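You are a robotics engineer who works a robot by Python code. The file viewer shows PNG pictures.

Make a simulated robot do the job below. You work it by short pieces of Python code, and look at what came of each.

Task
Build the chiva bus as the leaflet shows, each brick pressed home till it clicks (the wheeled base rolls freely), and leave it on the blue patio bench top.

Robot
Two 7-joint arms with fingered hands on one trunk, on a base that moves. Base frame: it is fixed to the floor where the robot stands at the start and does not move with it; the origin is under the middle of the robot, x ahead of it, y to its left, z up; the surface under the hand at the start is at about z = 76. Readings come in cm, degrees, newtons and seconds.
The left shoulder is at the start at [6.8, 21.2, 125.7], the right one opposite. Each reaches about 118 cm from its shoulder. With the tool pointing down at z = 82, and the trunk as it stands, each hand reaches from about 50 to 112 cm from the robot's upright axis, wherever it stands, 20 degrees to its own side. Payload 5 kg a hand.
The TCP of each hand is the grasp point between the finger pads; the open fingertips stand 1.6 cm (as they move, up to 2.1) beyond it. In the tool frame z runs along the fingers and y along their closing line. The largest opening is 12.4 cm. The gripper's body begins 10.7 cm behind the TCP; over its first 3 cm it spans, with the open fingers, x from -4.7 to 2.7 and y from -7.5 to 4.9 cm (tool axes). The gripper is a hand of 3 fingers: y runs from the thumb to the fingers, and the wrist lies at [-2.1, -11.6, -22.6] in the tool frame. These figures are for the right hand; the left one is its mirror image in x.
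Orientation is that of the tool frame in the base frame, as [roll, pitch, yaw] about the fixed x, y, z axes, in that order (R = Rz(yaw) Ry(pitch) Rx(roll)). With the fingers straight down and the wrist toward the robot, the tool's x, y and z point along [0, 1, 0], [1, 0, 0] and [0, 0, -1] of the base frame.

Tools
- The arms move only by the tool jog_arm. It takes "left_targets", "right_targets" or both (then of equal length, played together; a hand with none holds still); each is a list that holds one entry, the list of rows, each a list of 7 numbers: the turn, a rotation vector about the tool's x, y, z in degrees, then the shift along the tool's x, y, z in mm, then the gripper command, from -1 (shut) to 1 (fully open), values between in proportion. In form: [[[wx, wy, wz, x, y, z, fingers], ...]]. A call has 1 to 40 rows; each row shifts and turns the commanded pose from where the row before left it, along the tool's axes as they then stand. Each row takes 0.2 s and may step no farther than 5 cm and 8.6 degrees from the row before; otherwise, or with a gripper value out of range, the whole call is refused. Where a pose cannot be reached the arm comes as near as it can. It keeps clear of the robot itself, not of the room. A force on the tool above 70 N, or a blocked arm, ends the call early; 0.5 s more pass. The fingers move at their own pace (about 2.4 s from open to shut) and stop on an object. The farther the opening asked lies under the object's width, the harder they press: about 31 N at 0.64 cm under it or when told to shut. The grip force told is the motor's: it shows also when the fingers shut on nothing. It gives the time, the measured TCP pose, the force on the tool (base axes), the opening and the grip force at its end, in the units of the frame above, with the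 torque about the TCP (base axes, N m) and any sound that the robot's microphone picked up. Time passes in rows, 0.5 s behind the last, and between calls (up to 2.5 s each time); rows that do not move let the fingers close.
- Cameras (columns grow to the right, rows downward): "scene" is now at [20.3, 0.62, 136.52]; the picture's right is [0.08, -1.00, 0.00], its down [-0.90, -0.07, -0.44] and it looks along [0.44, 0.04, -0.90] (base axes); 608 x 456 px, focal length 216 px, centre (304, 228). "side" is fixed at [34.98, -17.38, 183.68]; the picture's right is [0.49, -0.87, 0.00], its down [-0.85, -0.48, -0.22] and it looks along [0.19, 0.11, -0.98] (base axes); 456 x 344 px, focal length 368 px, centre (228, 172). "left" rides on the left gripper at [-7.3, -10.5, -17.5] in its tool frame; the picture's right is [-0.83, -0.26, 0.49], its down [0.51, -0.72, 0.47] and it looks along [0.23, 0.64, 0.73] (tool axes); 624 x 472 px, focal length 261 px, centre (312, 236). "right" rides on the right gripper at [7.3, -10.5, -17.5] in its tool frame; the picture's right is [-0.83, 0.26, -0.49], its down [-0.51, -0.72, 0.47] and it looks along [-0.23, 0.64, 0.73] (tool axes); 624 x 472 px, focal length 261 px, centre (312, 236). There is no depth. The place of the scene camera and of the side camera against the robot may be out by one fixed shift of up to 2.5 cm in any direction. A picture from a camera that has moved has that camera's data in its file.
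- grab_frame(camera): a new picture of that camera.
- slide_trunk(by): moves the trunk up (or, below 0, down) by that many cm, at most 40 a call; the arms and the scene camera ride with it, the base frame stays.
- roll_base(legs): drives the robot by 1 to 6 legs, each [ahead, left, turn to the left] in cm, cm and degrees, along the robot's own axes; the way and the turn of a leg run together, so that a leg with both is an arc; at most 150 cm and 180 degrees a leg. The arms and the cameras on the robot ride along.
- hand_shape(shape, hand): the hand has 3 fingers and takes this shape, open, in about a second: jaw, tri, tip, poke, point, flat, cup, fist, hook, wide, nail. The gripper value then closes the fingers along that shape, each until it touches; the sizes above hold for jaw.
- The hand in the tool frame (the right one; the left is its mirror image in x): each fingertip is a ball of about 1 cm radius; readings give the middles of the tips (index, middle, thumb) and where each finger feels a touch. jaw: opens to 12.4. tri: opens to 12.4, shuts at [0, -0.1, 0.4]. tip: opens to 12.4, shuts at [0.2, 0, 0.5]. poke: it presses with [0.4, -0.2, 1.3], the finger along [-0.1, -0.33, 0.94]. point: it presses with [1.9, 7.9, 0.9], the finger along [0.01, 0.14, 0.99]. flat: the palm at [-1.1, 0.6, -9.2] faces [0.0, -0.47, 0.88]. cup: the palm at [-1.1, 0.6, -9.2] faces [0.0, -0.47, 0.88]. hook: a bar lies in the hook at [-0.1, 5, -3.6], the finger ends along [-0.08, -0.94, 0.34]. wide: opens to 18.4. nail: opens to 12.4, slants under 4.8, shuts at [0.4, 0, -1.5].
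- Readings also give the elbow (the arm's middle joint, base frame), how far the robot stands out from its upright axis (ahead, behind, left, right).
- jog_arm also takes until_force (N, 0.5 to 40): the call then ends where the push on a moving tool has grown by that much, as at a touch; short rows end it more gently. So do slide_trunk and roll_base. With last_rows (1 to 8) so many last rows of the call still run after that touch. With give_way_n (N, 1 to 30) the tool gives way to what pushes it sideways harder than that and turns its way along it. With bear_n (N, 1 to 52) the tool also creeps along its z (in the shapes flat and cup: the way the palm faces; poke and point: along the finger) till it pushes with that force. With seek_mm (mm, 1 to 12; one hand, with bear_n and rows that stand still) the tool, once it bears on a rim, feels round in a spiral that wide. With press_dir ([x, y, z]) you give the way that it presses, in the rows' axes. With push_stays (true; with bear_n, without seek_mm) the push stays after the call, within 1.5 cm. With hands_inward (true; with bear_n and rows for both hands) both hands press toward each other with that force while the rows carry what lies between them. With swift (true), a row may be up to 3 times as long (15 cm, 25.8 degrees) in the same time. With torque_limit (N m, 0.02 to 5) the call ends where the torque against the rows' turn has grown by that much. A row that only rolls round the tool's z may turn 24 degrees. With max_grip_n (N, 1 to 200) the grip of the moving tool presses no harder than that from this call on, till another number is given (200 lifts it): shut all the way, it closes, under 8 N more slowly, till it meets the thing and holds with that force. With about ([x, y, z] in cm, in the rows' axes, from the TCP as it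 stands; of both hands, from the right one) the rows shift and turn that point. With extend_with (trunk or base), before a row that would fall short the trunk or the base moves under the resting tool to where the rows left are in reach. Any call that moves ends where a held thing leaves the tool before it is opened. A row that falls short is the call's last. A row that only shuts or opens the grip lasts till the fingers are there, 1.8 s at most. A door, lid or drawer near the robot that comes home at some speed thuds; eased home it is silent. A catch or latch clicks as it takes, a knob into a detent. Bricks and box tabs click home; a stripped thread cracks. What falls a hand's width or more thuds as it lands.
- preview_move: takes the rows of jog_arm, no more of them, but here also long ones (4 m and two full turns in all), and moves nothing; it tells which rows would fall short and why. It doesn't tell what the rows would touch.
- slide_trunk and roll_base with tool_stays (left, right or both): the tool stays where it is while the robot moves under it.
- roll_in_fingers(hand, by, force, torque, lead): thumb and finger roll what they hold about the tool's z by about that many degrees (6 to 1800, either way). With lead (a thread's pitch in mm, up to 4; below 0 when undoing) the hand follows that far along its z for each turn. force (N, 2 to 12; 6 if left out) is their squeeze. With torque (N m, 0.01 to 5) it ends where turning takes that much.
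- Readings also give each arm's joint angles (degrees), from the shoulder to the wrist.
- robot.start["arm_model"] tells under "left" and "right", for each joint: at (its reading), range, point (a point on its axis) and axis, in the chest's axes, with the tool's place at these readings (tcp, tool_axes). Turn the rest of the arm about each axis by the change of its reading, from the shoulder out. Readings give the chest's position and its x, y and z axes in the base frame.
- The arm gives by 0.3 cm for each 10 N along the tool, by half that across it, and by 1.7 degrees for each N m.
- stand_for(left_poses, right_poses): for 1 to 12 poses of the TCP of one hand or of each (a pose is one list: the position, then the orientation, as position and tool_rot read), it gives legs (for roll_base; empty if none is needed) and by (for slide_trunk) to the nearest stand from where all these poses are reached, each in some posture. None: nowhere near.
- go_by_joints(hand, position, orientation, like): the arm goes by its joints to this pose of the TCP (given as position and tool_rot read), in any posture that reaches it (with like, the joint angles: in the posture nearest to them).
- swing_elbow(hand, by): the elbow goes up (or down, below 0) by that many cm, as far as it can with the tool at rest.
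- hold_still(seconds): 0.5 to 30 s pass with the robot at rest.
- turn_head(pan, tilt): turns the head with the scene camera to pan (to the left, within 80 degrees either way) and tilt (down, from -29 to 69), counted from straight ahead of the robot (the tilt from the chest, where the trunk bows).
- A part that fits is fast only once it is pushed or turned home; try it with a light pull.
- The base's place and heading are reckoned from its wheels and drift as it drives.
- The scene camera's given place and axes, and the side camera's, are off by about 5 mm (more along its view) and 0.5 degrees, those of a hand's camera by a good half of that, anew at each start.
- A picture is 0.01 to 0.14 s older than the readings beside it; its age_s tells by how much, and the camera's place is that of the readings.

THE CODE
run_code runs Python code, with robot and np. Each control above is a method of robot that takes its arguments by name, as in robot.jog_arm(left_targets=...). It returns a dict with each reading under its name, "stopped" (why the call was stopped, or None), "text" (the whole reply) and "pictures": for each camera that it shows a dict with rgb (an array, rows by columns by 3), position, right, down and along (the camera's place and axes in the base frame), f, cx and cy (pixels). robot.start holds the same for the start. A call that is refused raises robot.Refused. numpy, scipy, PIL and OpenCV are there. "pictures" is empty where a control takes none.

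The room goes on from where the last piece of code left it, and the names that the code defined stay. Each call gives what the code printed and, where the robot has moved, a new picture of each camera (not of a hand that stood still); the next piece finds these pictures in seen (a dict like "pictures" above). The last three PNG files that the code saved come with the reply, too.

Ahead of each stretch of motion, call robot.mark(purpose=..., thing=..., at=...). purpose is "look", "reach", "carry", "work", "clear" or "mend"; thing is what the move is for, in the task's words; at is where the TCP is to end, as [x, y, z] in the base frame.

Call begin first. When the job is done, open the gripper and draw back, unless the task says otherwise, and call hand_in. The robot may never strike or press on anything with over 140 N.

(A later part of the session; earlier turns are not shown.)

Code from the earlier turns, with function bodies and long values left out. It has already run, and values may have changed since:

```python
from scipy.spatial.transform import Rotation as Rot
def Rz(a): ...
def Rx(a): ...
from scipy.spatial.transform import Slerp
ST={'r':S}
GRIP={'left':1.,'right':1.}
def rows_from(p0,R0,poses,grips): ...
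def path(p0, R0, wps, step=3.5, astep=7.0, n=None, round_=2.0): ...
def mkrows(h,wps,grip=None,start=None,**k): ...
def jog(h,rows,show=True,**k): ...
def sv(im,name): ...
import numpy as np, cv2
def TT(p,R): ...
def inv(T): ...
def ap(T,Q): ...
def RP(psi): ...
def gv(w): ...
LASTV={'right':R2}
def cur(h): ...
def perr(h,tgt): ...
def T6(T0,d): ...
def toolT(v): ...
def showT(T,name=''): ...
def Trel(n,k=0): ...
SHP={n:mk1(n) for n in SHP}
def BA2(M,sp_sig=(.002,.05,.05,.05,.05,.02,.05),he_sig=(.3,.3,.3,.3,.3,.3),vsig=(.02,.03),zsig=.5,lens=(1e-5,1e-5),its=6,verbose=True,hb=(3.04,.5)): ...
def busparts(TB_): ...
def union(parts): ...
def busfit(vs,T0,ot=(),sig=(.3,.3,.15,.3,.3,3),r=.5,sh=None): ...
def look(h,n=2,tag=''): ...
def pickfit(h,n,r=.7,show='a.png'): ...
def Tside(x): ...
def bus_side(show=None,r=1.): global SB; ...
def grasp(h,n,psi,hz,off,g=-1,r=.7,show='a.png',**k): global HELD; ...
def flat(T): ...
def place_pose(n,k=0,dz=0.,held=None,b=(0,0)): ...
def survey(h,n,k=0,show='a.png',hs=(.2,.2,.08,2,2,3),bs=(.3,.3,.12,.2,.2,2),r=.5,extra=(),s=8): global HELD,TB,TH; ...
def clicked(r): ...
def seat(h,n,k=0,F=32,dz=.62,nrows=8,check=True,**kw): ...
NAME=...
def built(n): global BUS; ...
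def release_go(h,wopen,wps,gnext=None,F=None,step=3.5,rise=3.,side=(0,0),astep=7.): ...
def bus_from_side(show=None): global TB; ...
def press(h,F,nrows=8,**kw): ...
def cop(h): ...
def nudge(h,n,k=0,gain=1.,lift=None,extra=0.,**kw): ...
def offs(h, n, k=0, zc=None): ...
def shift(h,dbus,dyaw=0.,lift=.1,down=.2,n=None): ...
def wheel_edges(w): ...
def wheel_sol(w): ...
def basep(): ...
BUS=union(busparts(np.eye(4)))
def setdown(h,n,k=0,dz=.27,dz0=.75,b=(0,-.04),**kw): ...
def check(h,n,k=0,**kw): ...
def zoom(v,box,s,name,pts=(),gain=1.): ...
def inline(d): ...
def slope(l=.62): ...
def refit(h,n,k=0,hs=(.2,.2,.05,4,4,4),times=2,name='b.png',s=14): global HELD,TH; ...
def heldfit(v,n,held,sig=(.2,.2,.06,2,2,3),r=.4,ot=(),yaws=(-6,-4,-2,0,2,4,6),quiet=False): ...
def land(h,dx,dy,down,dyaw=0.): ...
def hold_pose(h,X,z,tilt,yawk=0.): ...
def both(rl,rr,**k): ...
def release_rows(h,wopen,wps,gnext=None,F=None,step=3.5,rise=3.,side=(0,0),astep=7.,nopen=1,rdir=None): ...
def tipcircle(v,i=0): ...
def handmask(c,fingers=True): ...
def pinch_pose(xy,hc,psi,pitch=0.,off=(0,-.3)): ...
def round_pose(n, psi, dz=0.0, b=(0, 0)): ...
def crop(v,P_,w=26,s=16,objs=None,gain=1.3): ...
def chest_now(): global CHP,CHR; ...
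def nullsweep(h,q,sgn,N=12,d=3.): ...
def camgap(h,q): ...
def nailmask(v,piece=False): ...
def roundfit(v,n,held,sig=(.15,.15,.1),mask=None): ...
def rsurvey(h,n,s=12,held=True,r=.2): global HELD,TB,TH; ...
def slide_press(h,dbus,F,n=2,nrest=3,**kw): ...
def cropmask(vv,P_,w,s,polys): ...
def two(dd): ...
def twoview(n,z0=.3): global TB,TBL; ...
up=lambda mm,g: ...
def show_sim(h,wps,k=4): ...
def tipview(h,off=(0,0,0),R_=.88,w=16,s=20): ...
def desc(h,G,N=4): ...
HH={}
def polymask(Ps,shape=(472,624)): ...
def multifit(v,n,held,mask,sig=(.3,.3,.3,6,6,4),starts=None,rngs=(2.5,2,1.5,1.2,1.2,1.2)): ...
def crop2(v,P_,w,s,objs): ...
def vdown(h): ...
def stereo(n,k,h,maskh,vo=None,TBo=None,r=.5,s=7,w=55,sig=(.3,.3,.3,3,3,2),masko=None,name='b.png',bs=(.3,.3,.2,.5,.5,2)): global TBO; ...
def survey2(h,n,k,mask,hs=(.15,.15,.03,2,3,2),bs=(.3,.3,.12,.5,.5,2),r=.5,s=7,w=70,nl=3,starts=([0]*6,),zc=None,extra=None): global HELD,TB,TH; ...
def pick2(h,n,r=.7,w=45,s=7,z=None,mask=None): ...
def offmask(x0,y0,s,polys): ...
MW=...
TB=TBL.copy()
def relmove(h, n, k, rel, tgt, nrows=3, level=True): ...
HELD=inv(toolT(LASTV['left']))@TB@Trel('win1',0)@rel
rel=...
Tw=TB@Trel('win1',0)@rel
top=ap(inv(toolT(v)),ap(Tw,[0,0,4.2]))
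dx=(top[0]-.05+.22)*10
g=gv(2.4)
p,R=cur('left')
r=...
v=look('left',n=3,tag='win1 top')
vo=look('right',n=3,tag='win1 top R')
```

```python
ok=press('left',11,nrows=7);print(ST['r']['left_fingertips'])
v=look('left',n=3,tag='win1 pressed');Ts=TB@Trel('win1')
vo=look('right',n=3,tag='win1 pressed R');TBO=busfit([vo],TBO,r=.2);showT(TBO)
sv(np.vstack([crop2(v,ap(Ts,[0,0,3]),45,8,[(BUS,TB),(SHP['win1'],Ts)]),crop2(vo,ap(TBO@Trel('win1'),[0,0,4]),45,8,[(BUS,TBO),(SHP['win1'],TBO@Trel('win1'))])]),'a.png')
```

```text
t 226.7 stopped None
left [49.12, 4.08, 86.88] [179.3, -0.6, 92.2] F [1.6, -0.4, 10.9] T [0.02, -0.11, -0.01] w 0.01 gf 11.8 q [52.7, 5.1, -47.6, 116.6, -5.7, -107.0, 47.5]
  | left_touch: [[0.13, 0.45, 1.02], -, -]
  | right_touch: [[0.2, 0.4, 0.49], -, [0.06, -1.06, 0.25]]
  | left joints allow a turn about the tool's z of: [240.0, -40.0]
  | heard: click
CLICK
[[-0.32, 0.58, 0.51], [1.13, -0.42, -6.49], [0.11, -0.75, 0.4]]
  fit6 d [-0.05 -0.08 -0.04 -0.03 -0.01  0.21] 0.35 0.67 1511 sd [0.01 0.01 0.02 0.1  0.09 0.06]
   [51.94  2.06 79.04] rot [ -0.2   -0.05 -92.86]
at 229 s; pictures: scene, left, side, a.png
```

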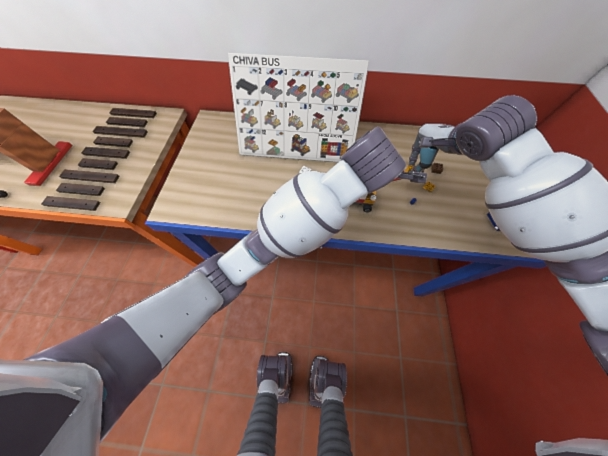

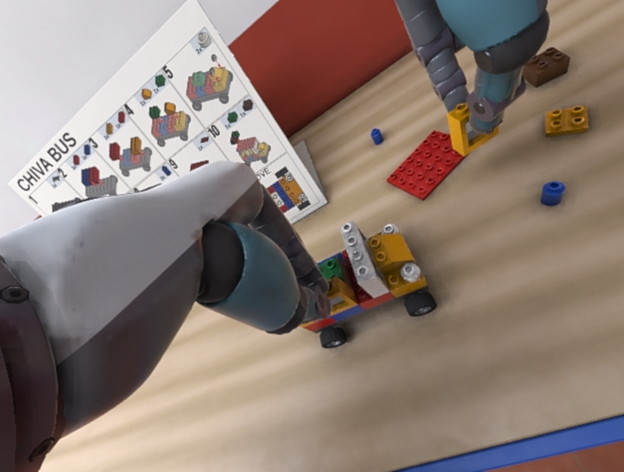

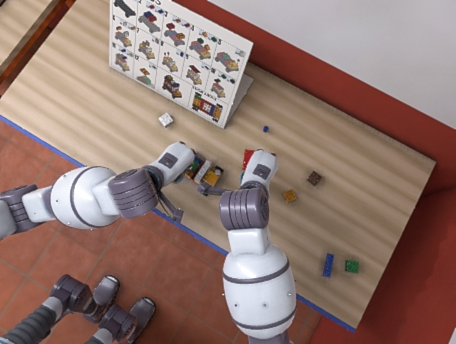

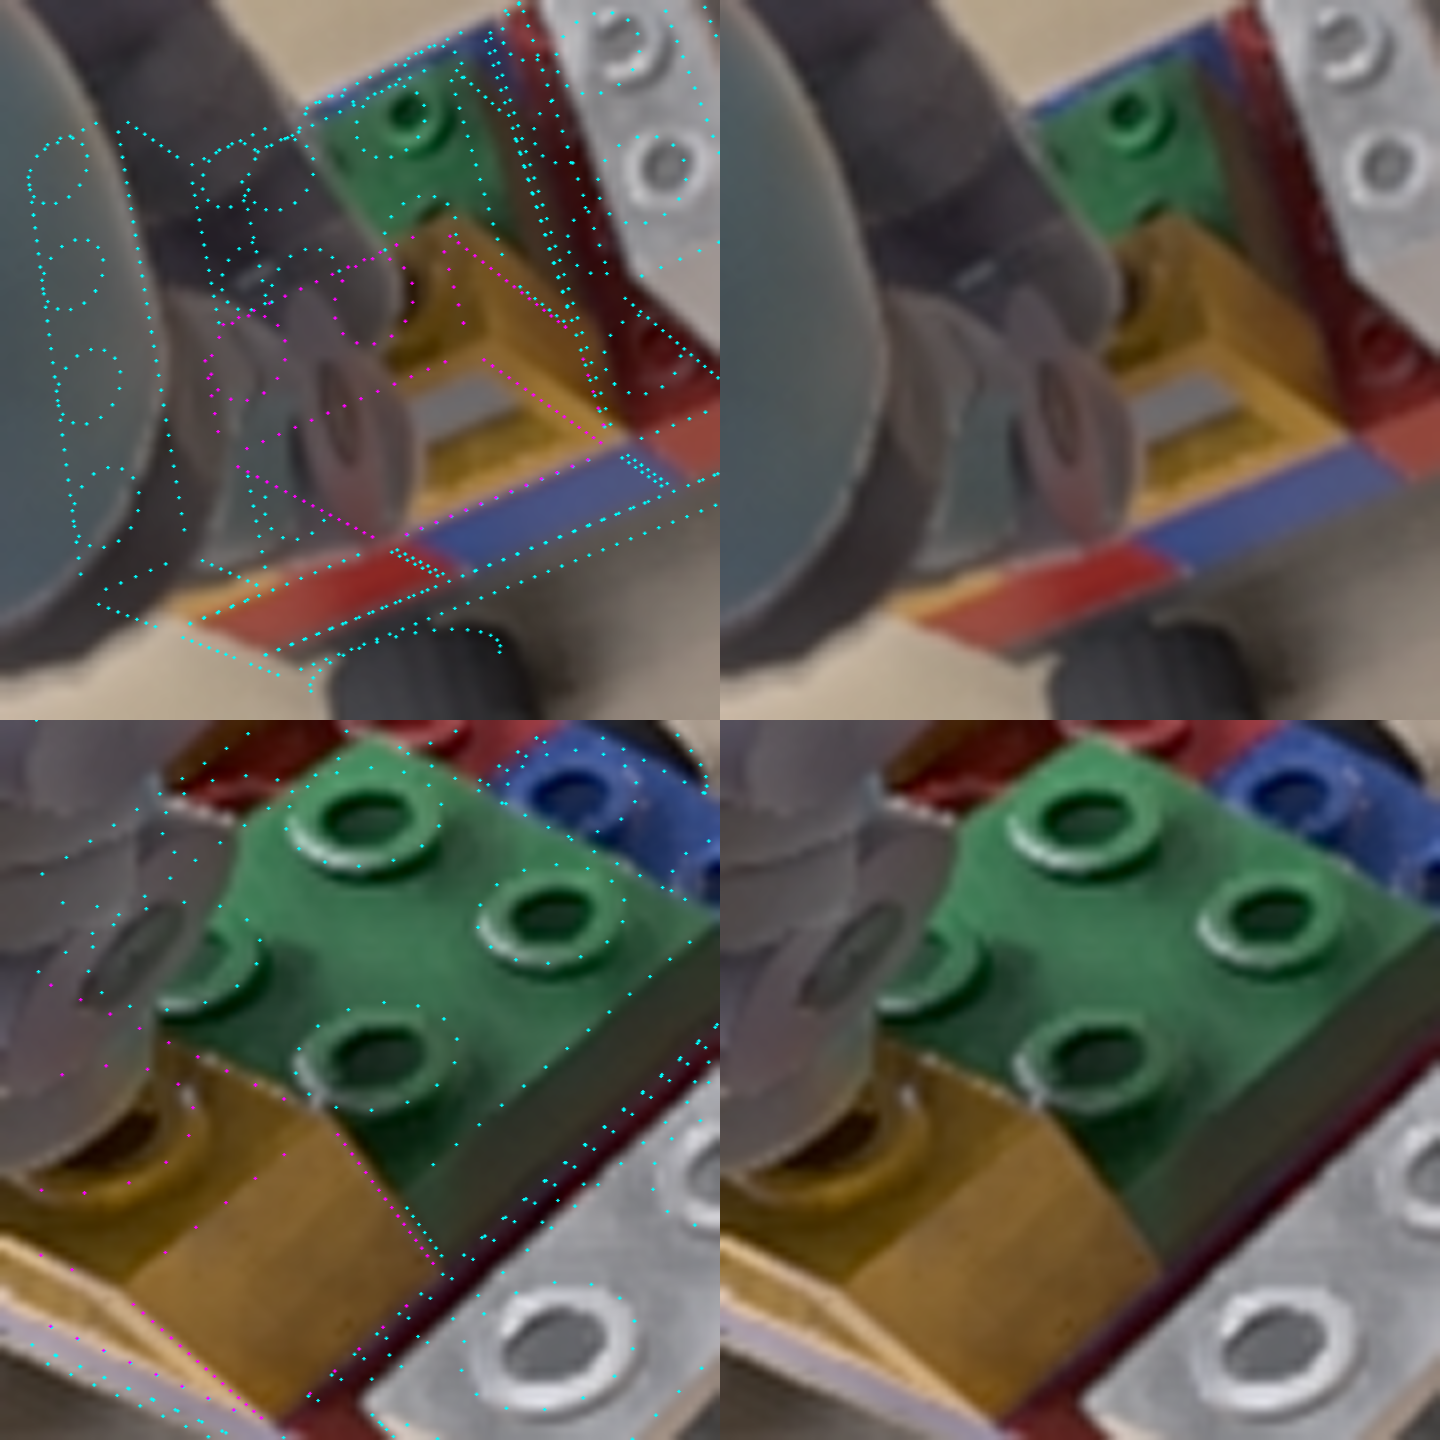

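```python
built('win1');TBL=flat(TB).copy();TBL[1,3]-=.27
TB=flat(TBO);TB[2,3]=79.02
v=look('right',n=3,tag='win2 wait');T=multifit(v,'win2',HH['right'],MW['right'],sig=(.2,.2,.03,3,3,3),starts=[[0,0,0,a,0,b] for a in (-2,0,2) for b in (-3,0,3)]);HELD=inv(toolT(v))@T
H=place_pose('win2',0,dz=1.05,b=(0,.55));print(H[0])
p,R=cur('right');wR=[(p+[.3,6,.4],R),(H[0]+[1.2,-1,2.2],H[1]),(H[0]+[.3,0,1.],H[1]),H]
pl,Rl=cur('left');pl=pl+[0,0,.3];WL=(np.array([52.,19.5,86.5]),Rz(-3)@Rx(-35)@RP(0));print(WL[1][:,2])
psl=path(pl,Rl,[(pl+[0,1,2],Rl),WL],step=3,astep=7);g=gv(5.5)
rl=[[0,0,0,0,0,-6,-1]]+rows_from(pl,Rl,psl,[-1]+[g]*(len(psl)-1))
rr=[[0,0,0,0,0,0,-1]]*3+mkrows('right',wR,step=2.5);print(len(rl),len(rr))
n=max(len(rl),len(rr));rl+=[[0,0,0,0,0,0,g]]*(n-len(rl))
print(robot.preview_move(left_targets=[rl],right_targets=[rr])['text'][:200])
robot.mark(purpose='carry',thing=NAME['win2'],at=[float(a) for a in H[0]])
r=both(rl,rr);perr('right',H)
d,yaw=survey2('right','win2',0,MW['right'],s=7,w=60,r=.5,hs=(.1,.1,.03,2,2,2))
rel=stereo('win2',0,'right',MW['right'],TBo=TBL,r=.5,w=45,s=8)
```

```text
s 4.7 rms 0.24 inl 0.87 [ 0.04 -0.53  3.97] rot [178.69  -0.51 176.79]
  s 4.7 rms 0.25 inl 0.87 [ 0.03 -0.52  3.96] rot [178.78  -0.29 176.86]
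  s 4.7 rms 0.25 inl 0.86 [ 0.02 -0.52  3.96] rot [178.85  -0.09 176.87]
[55.4   3.45 85.97]
[-0.03 -0.57 -0.82]
8 12
every row is in reach
left fingertips at the last pose, as now bent (base frame): [[52.5, 18.8, 85.9], [51.7, 23.8, 90.0], [50.9, 19.3, 85.6]]
right fingertips at the last pose, as now bent (base fram
t 236.0 stopped None
left [52.04, 19.52, 86.04] [-179.4, 35.1, 87.8] F [0.3, 0.7, 1.4] T [0.01, -0.01, 0.02] w 5.19 gf 0.1 q [37.2, 24.9, -19.0, 121.1, 37.6, -72.0, 43.3]
right [55.62, 3.26, 85.81] [178.7, 0.5, 84.0] F [0.1, 0.4, 0.3] T [-0.01, -0.02, 0.0] w 1.01 gf 11.7 q [55.1, 30.9, -40.2, 119.9, 14.1, -95.5, 51.6]
  | right_touch: [[0.18, 0.52, 0.54], -, [0.06, -1.04, 0.51]]
  | left joints allow a turn about the tool's z of: [220.0, -60.0]
  | right joints allow a turn about the tool's z of: [30.0, -240.0]
  pose [55.62  3.26 85.81] err [ 0.22 -0.19 -0.16] rot err [-0.06  0.04  0.08]
  s 4.4 rms 0.24 inl 0.88 [-0.04 -0.57  3.97] rot [178.63  -0.45 175.18]
  fit6 d [ 0.01  0.02 -0.04 -0.1   0.26  0.01] 0.31 0.78 1326 sd [0.01 0.01 0.03 0.13 0.11 0.06]
  bus [51.93  2.22 78.98] rot [ -0.25  -0.11 -92.85]
  piece vs seat (piece axes) [0.4  0.65 0.89] rot [ 0.11 -0.13  1.88]
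  offset [0.4  0.65 0.89] yaw 1.88
  fit6 d [ 0.02 -0.04 -0.04 -0.01  0.18  0.16] 0.29 0.75 1412 sd [0.01 0.03 0.03 0.15 0.12 0.09]
  bus in other view [51.93  2.38 79.23] rot [ -0.18  -0.02 -92.87]
  stereo [ 0.02  0.01  0.02 -0.06 -0.52  0.43] 0.27 0.75 [0.04 0.04 0.05 0.64 0.64 0.68]
  vs seat (piece axes) [0.42 0.66 0.9 ] rot [ 0.02 -0.64  2.31]
  bus axes offset [0.42 0.66 0.9 ]
at 236 s; pictures: scene, right, left, side, a.png, b.png
```

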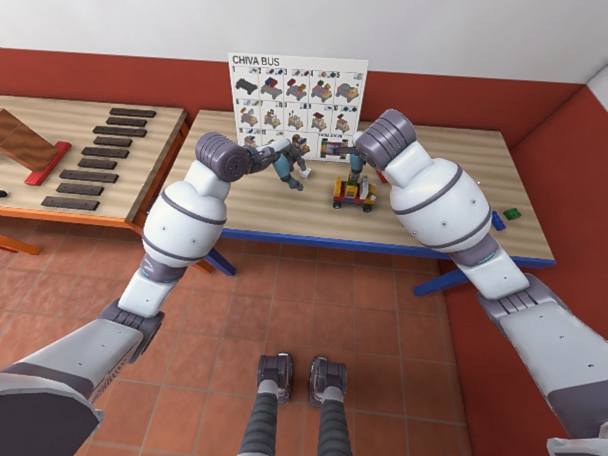

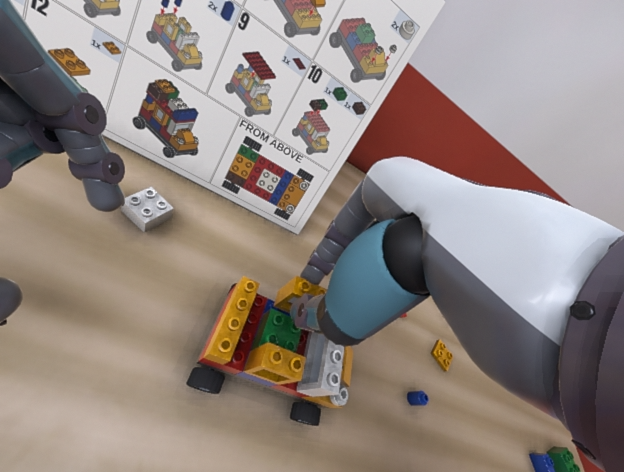

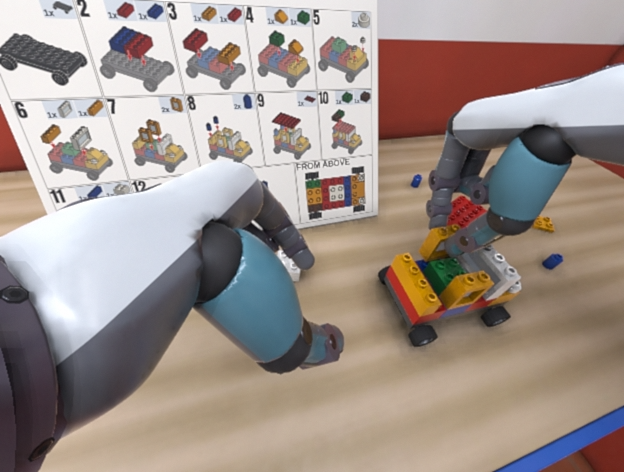

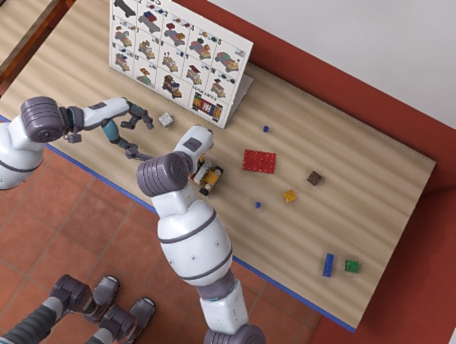

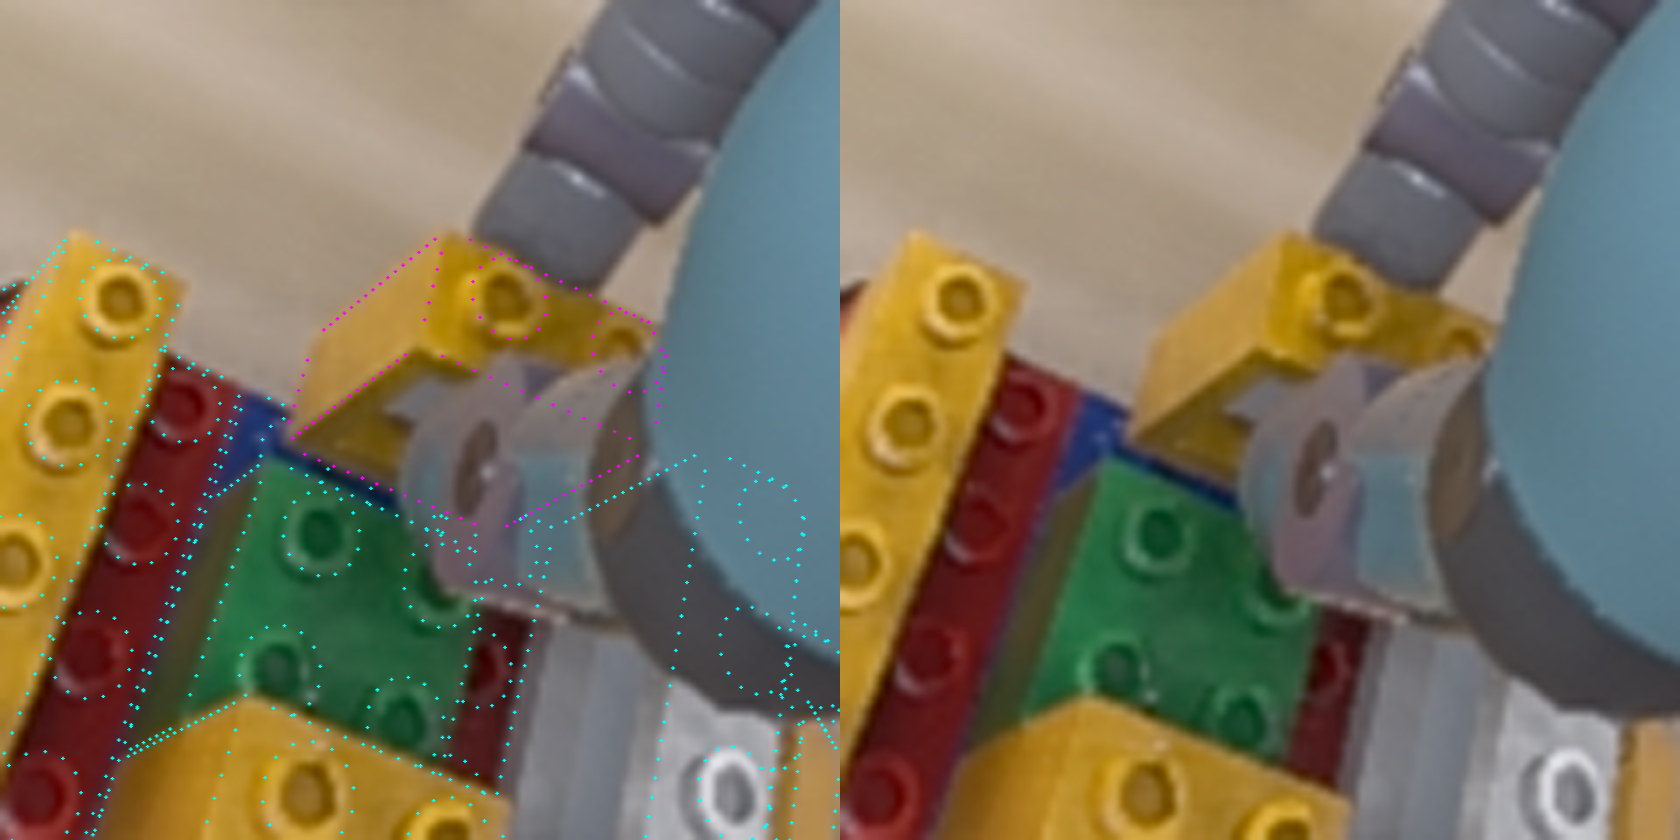

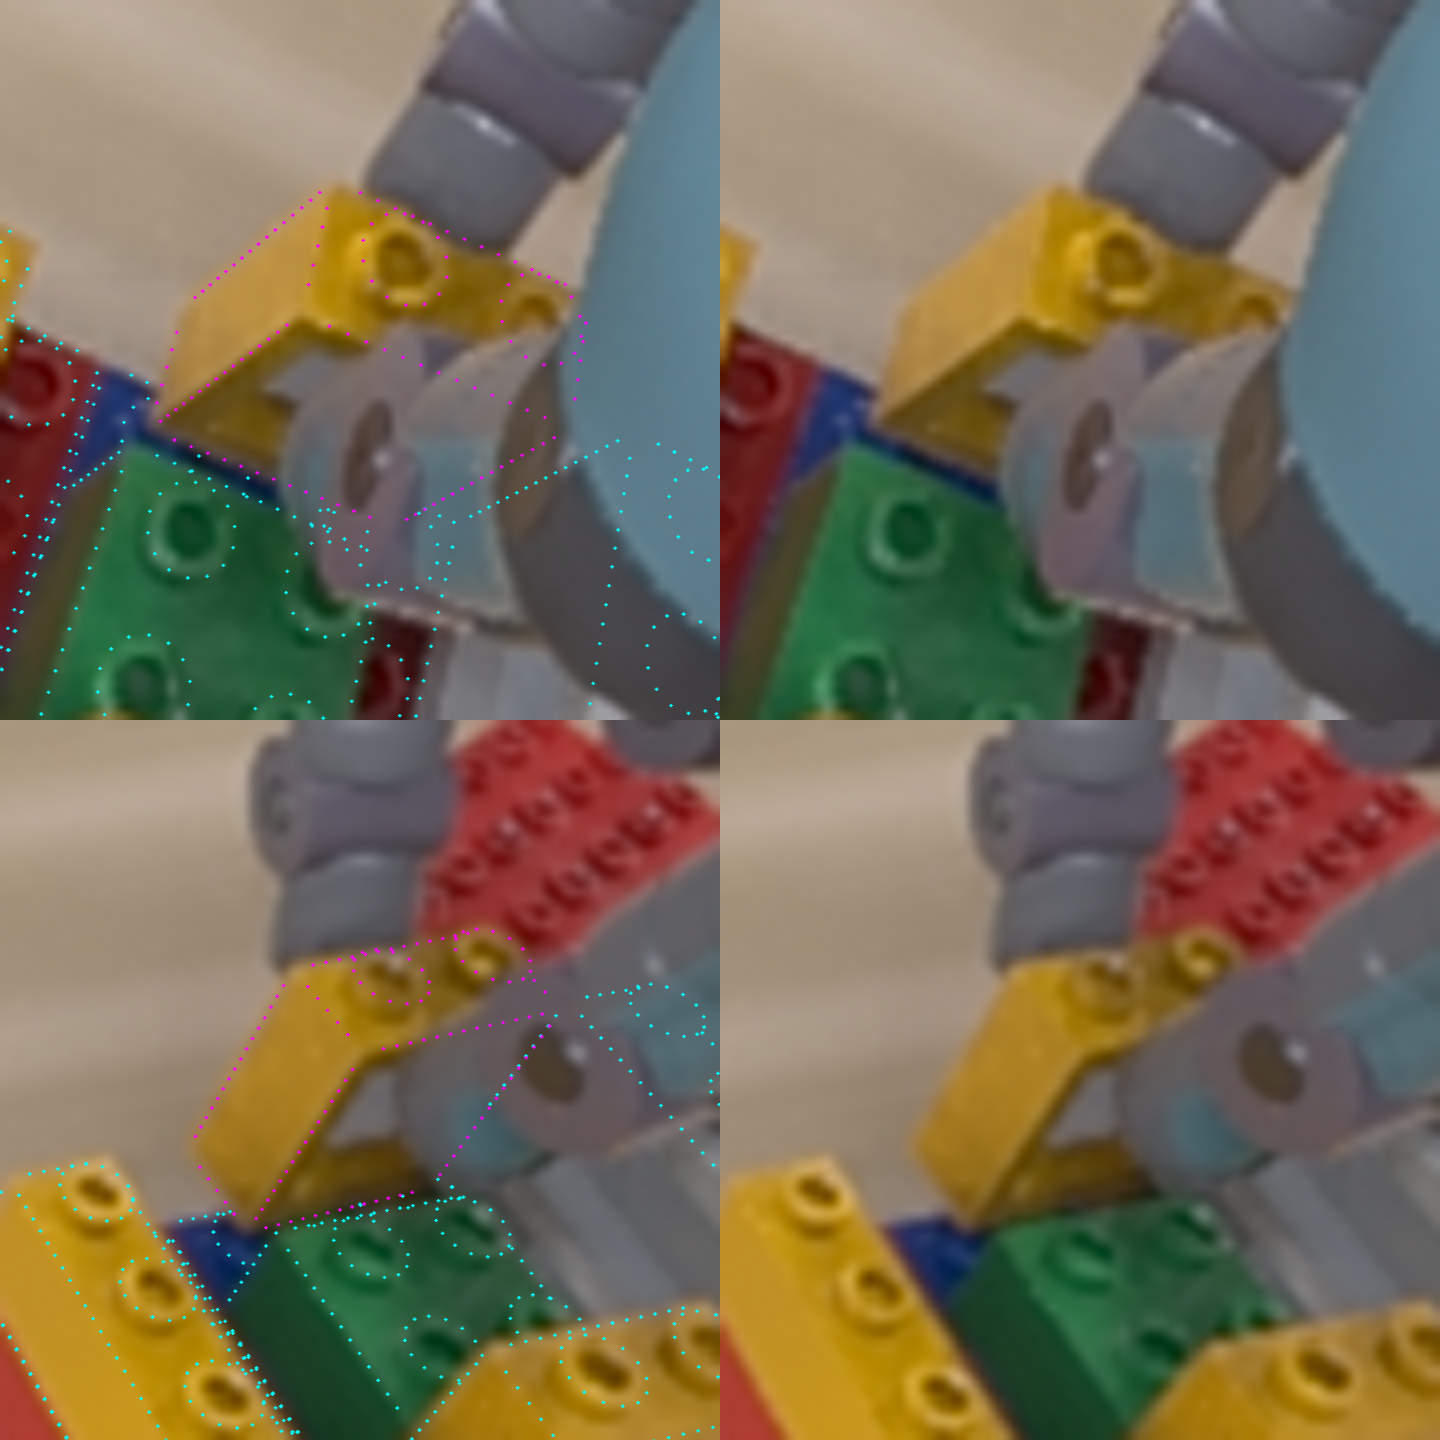

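```python
rel[:3,:3]=Rot.from_euler('xyz',[0.05,-.4,2.1],degrees=True).as_matrix()
robot.mark(purpose='work',thing=NAME['win2'],at=[float(a) for a in place_pose('win2',0)[0]])
r=jog('right',relmove('right','win2',0,rel,[0.03,.06,.6]))
d,yaw=survey2('right','win2',0,MW['right'],s=7,w=60,r=.25,hs=(.1,.1,.03,2,2,2))
rel=stereo('win2',0,'right',MW['right'],TBo=TBO,r=.15,w=45,s=8)
```

```text
t 236.7 stopped None
right [54.93, 3.78, 85.67] [178.7, 0.2, 81.7] F [0.0, -0.4, 1.5] T [0.03, 0.0, -0.04] w 1.01 gf 11.8 q [54.6, 30.0, -40.4, 120.3, 12.5, -97.0, 53.7]
  | right_touch: [[0.12, 0.49, 0.49], -, [0.06, -1.14, 0.38]]
  | right joints allow a turn about the tool's z of: [30.0, -250.0]
  s 4.2 rms 0.26 inl 0.80 [-0.05 -0.56  3.97] rot [178.58  -0.12 174.66]
  fit6 d [-0.05  0.04  0.08 -0.14  0.18  0.08] 0.3 0.79 1229 sd [0.01 0.01 0.03 0.14 0.11 0.06]
  bus [51.87  2.17 79.06] rot [ -0.17  -0.15 -92.77]
  piece vs seat (piece axes) [-0.06  0.12  0.69] rot [-0.05 -0.12  0.01]
  offset [-0.06  0.12  0.69] yaw 0.01
  fit6 d [-0.01 -0.01 -0.   -0.02  0.01 -0.05] 0.3 0.72 1374 sd [0.01 0.03 0.03 0.16 0.13 0.09]
  bus in other view [51.93  2.38 79.23] rot [ -0.18  -0.04 -92.92]
  stereo [-0.   -0.   -0.03 -0.42  0.16  0.26] 0.26 0.78 [0.05 0.06 0.06 0.81 0.72 0.72]
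  vs seat (piece axes) [-0.07  0.11  0.66] rot [-0.47  0.04  0.27]
  bus axes offset [-0.07  0.11  0.66]
at 237 s; pictures: scene, right, side, a.png, b.png
```

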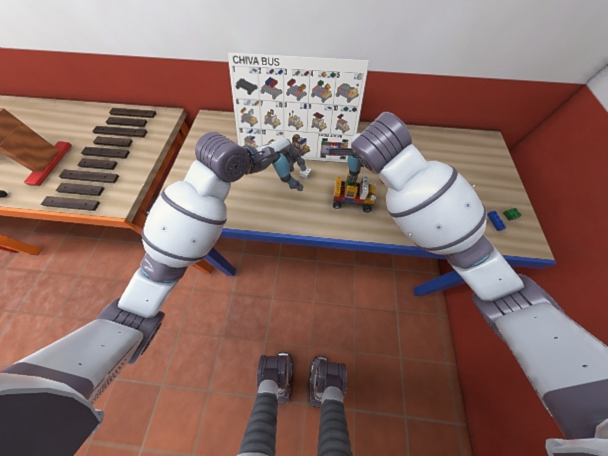

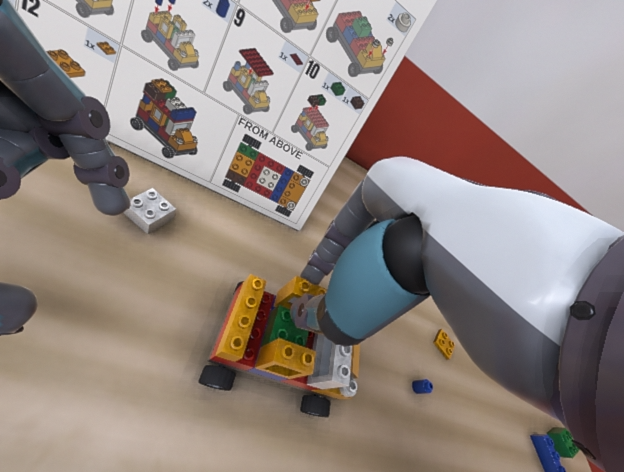

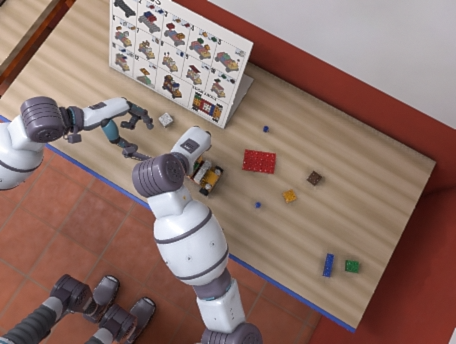

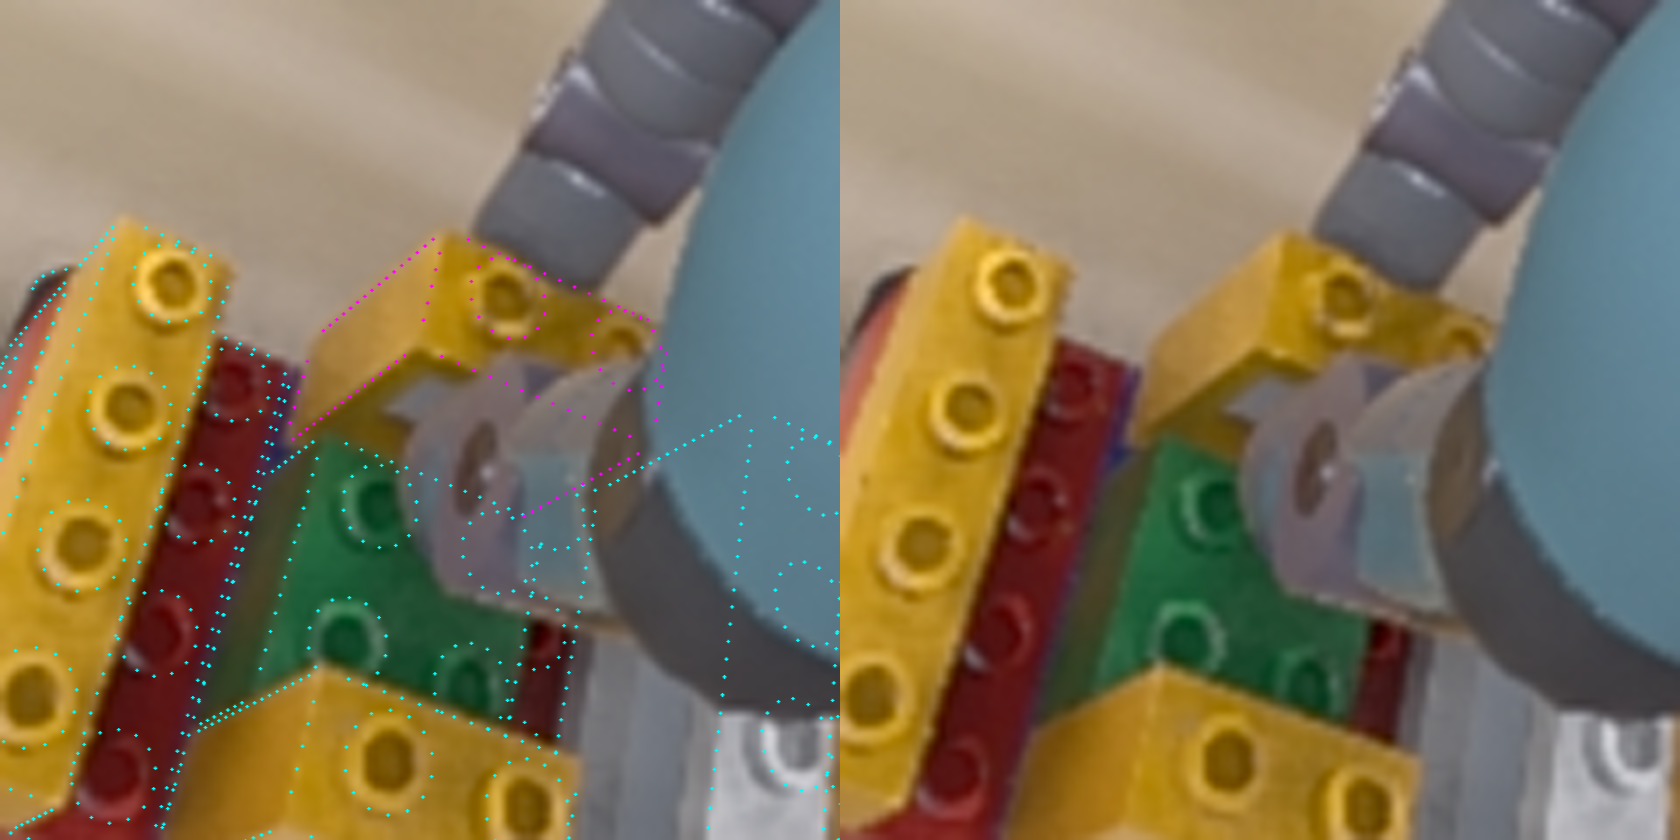

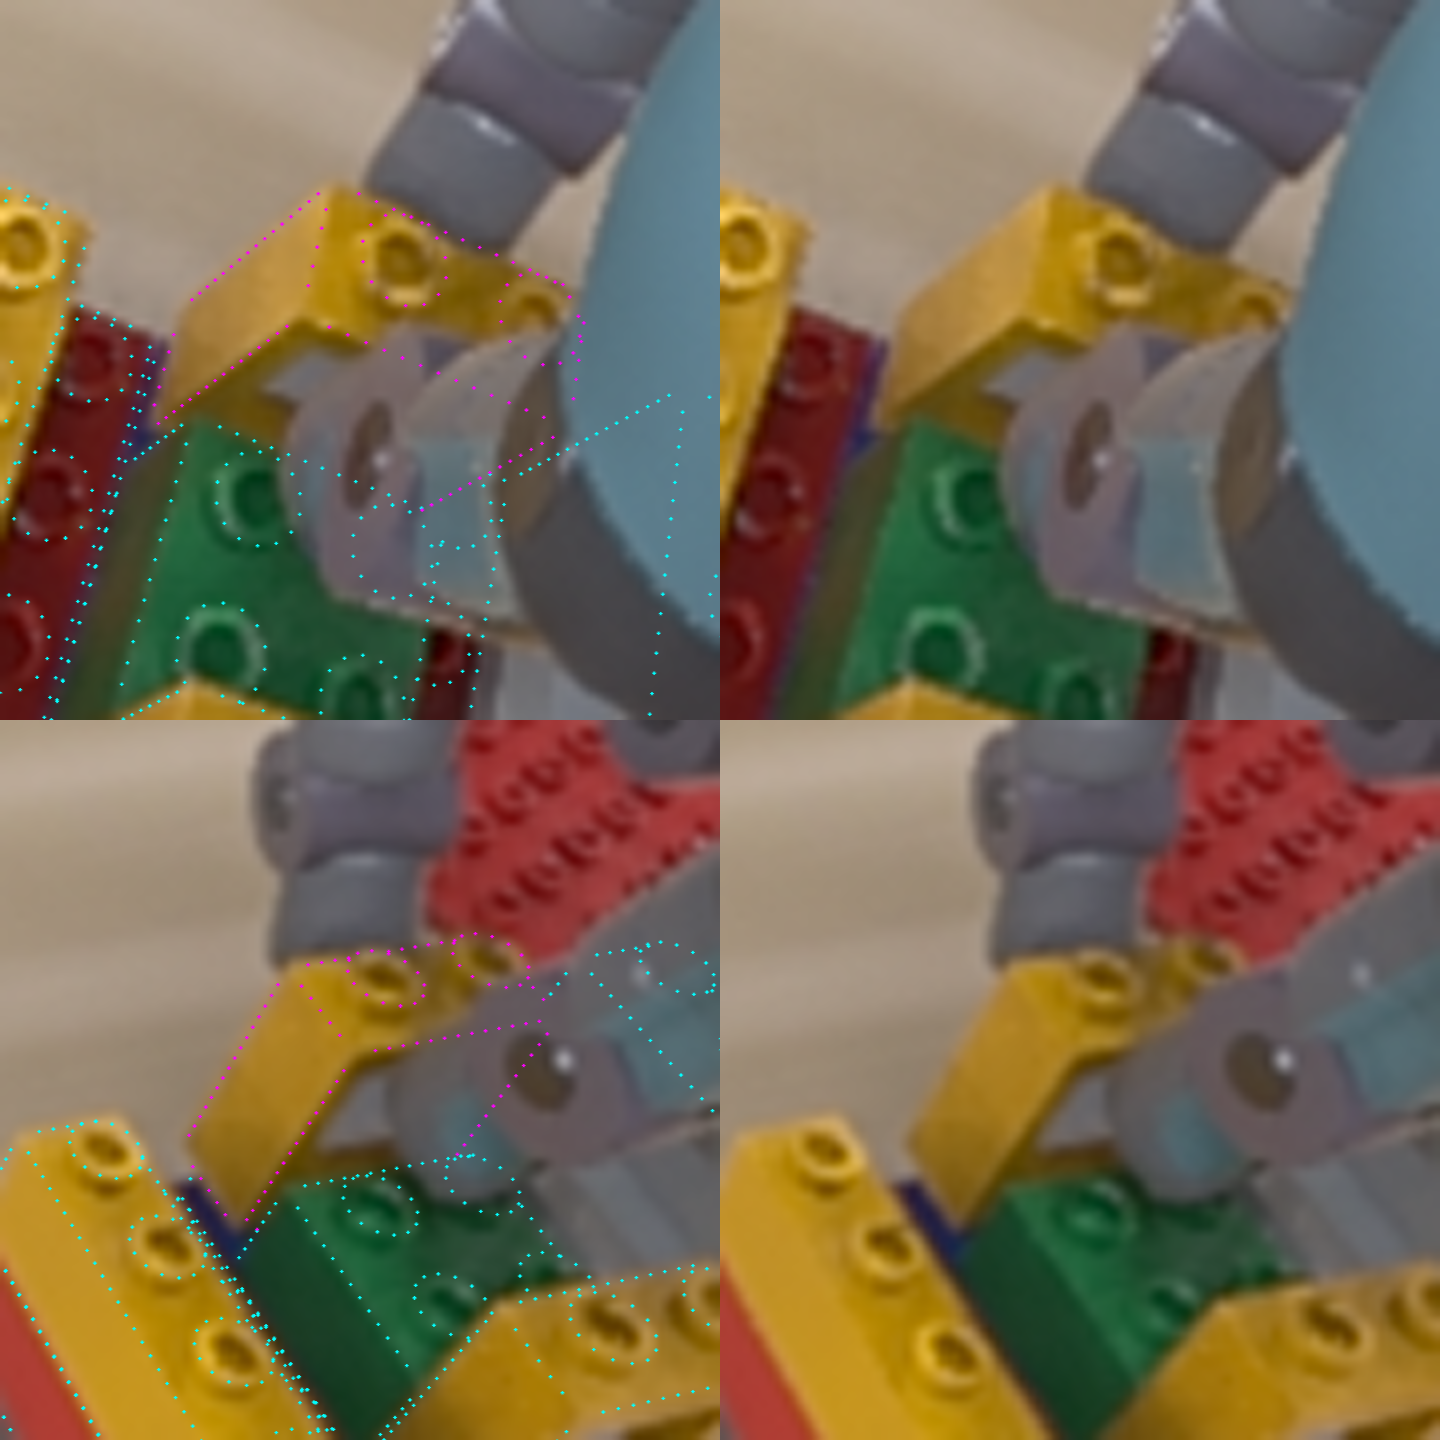

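```python
r=land('right',.06,-.12,.42)
d,yaw=survey2('right','win2',0,MW['right'],s=7,w=60,r=.2,hs=(.1,.1,.03,2,2,2))
rel=stereo('win2',0,'right',MW['right'],TBo=TBO,r=.15,w=45,s=8)
if abs(rel[0,3])<.075 and abs(rel[1,3])<.075:
    ok=press('right',10,nrows=6,press_dir=vdown('right'))
    d,yaw=survey2('right','win2',0,MW['right'],s=7,w=60,r=.2,hs=(.1,.1,.08,2,2,2))
    rel=stereo('win2',0,'right',MW['right'],TBo=TBO,r=.15,w=45,s=8)
```

```text
t 237.6 stopped None
right [54.84, 3.67, 85.24] [178.7, 0.2, 81.7] F [0.4, 0.1, 0.8] T [-0.04, 0.01, -0.03] w 1.01 gf 11.7 q [54.2, 30.1, -40.5, 120.4, 12.2, -96.7, 53.8]
  | right_touch: [[0.19, 0.43, 0.44], -, [0.13, -1.12, 0.31]]
  | right joints allow a turn about the tool's z of: [30.0, -250.0]
  s 4.0 rms 0.25 inl 0.87 [-0.05 -0.56  3.97] rot [178.62  -0.04 174.3 ]
  fit6 d [-0.01  0.02 -0.05 -0.08  0.23 -0.16] 0.3 0.78 1201 sd [0.01 0.01 0.03 0.14 0.12 0.06]
  bus [51.9   2.24 79.01] rot [ -0.22  -0.09 -92.93]
  piece vs seat (piece axes) [-0.01 -0.06  0.37] rot [ 0.   -0.2   0.44]
  offset [-0.01 -0.06  0.37] yaw 0.44
  fit6 d [-0.01  0.02  0.02 -0.03  0.    0.04] 0.3 0.72 1373 sd [0.01 0.03 0.03 0.16 0.13 0.09]
  bus in other view [51.93  2.4  79.24] rot [ -0.18  -0.07 -92.88]
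  stereo [ 0.    0.01 -0.01  0.02  0.08  0.04] 0.26 0.82 [0.04 0.06 0.06 0.79 0.67 0.7 ]
  vs seat (piece axes) [-0.01 -0.05  0.36] rot [ 0.02 -0.12  0.48]
  bus axes offset [-0.01 -0.05  0.36]
t 239.0 stopped None
right [54.94, 3.91, 85.22] [178.9, 0.0, 81.8] F [0.5, 0.2, 10.6] T [0.02, 0.13, -0.01] w 1.04 gf 11.7 q [54.0, 30.0, -40.4, 120.2, 12.2, -96.4, 53.8]
  | right_touch: [[0.23, 0.54, 0.5], -, [0.26, -1.48, 0.67]]
  | right joints allow a turn about the tool's z of: [30.0, -250.0]
no click
  s 4.1 rms 0.26 inl 0.79 [-0.17 -0.59  3.96] rot [177.71   1.56 174.27]
  fit6 d [-0.05  0.02  0.04  0.07  0.2   0.1 ] 0.29 0.79 1167 sd [0.01 0.01 0.03 0.14 0.12 0.06]
  bus [51.97  2.21 79.04] rot [ -0.21   0.06 -92.83]
  piece vs seat (piece axes) [-0.07 -0.1   0.16] rot [-0.94 -1.81  0.42]
  offset [-0.07 -0.1   0.16] yaw 0.42
  fit6 d [ 0.06 -0.12 -0.09 -0.05  0.11  0.1 ] 0.3 0.73 1372 sd [0.01 0.03 0.03 0.15 0.13 0.09]
  bus in other view [51.84  2.37 79.15] rot [ -0.29  -0.13 -92.78]
  stereo [ 0.04  0.    0.06  0.48 -1.2  -0.05] 0.26 0.78 [0.04 0.06 0.06 0.87 0.68 0.73]
  vs seat (piece axes) [-0.02 -0.1   0.22] rot [-0.47 -3.01  0.35]
  bus axes offset [-0.02 -0.1   0.22]
at 239 s; pictures: scene, right, side, a.png, b.png
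```

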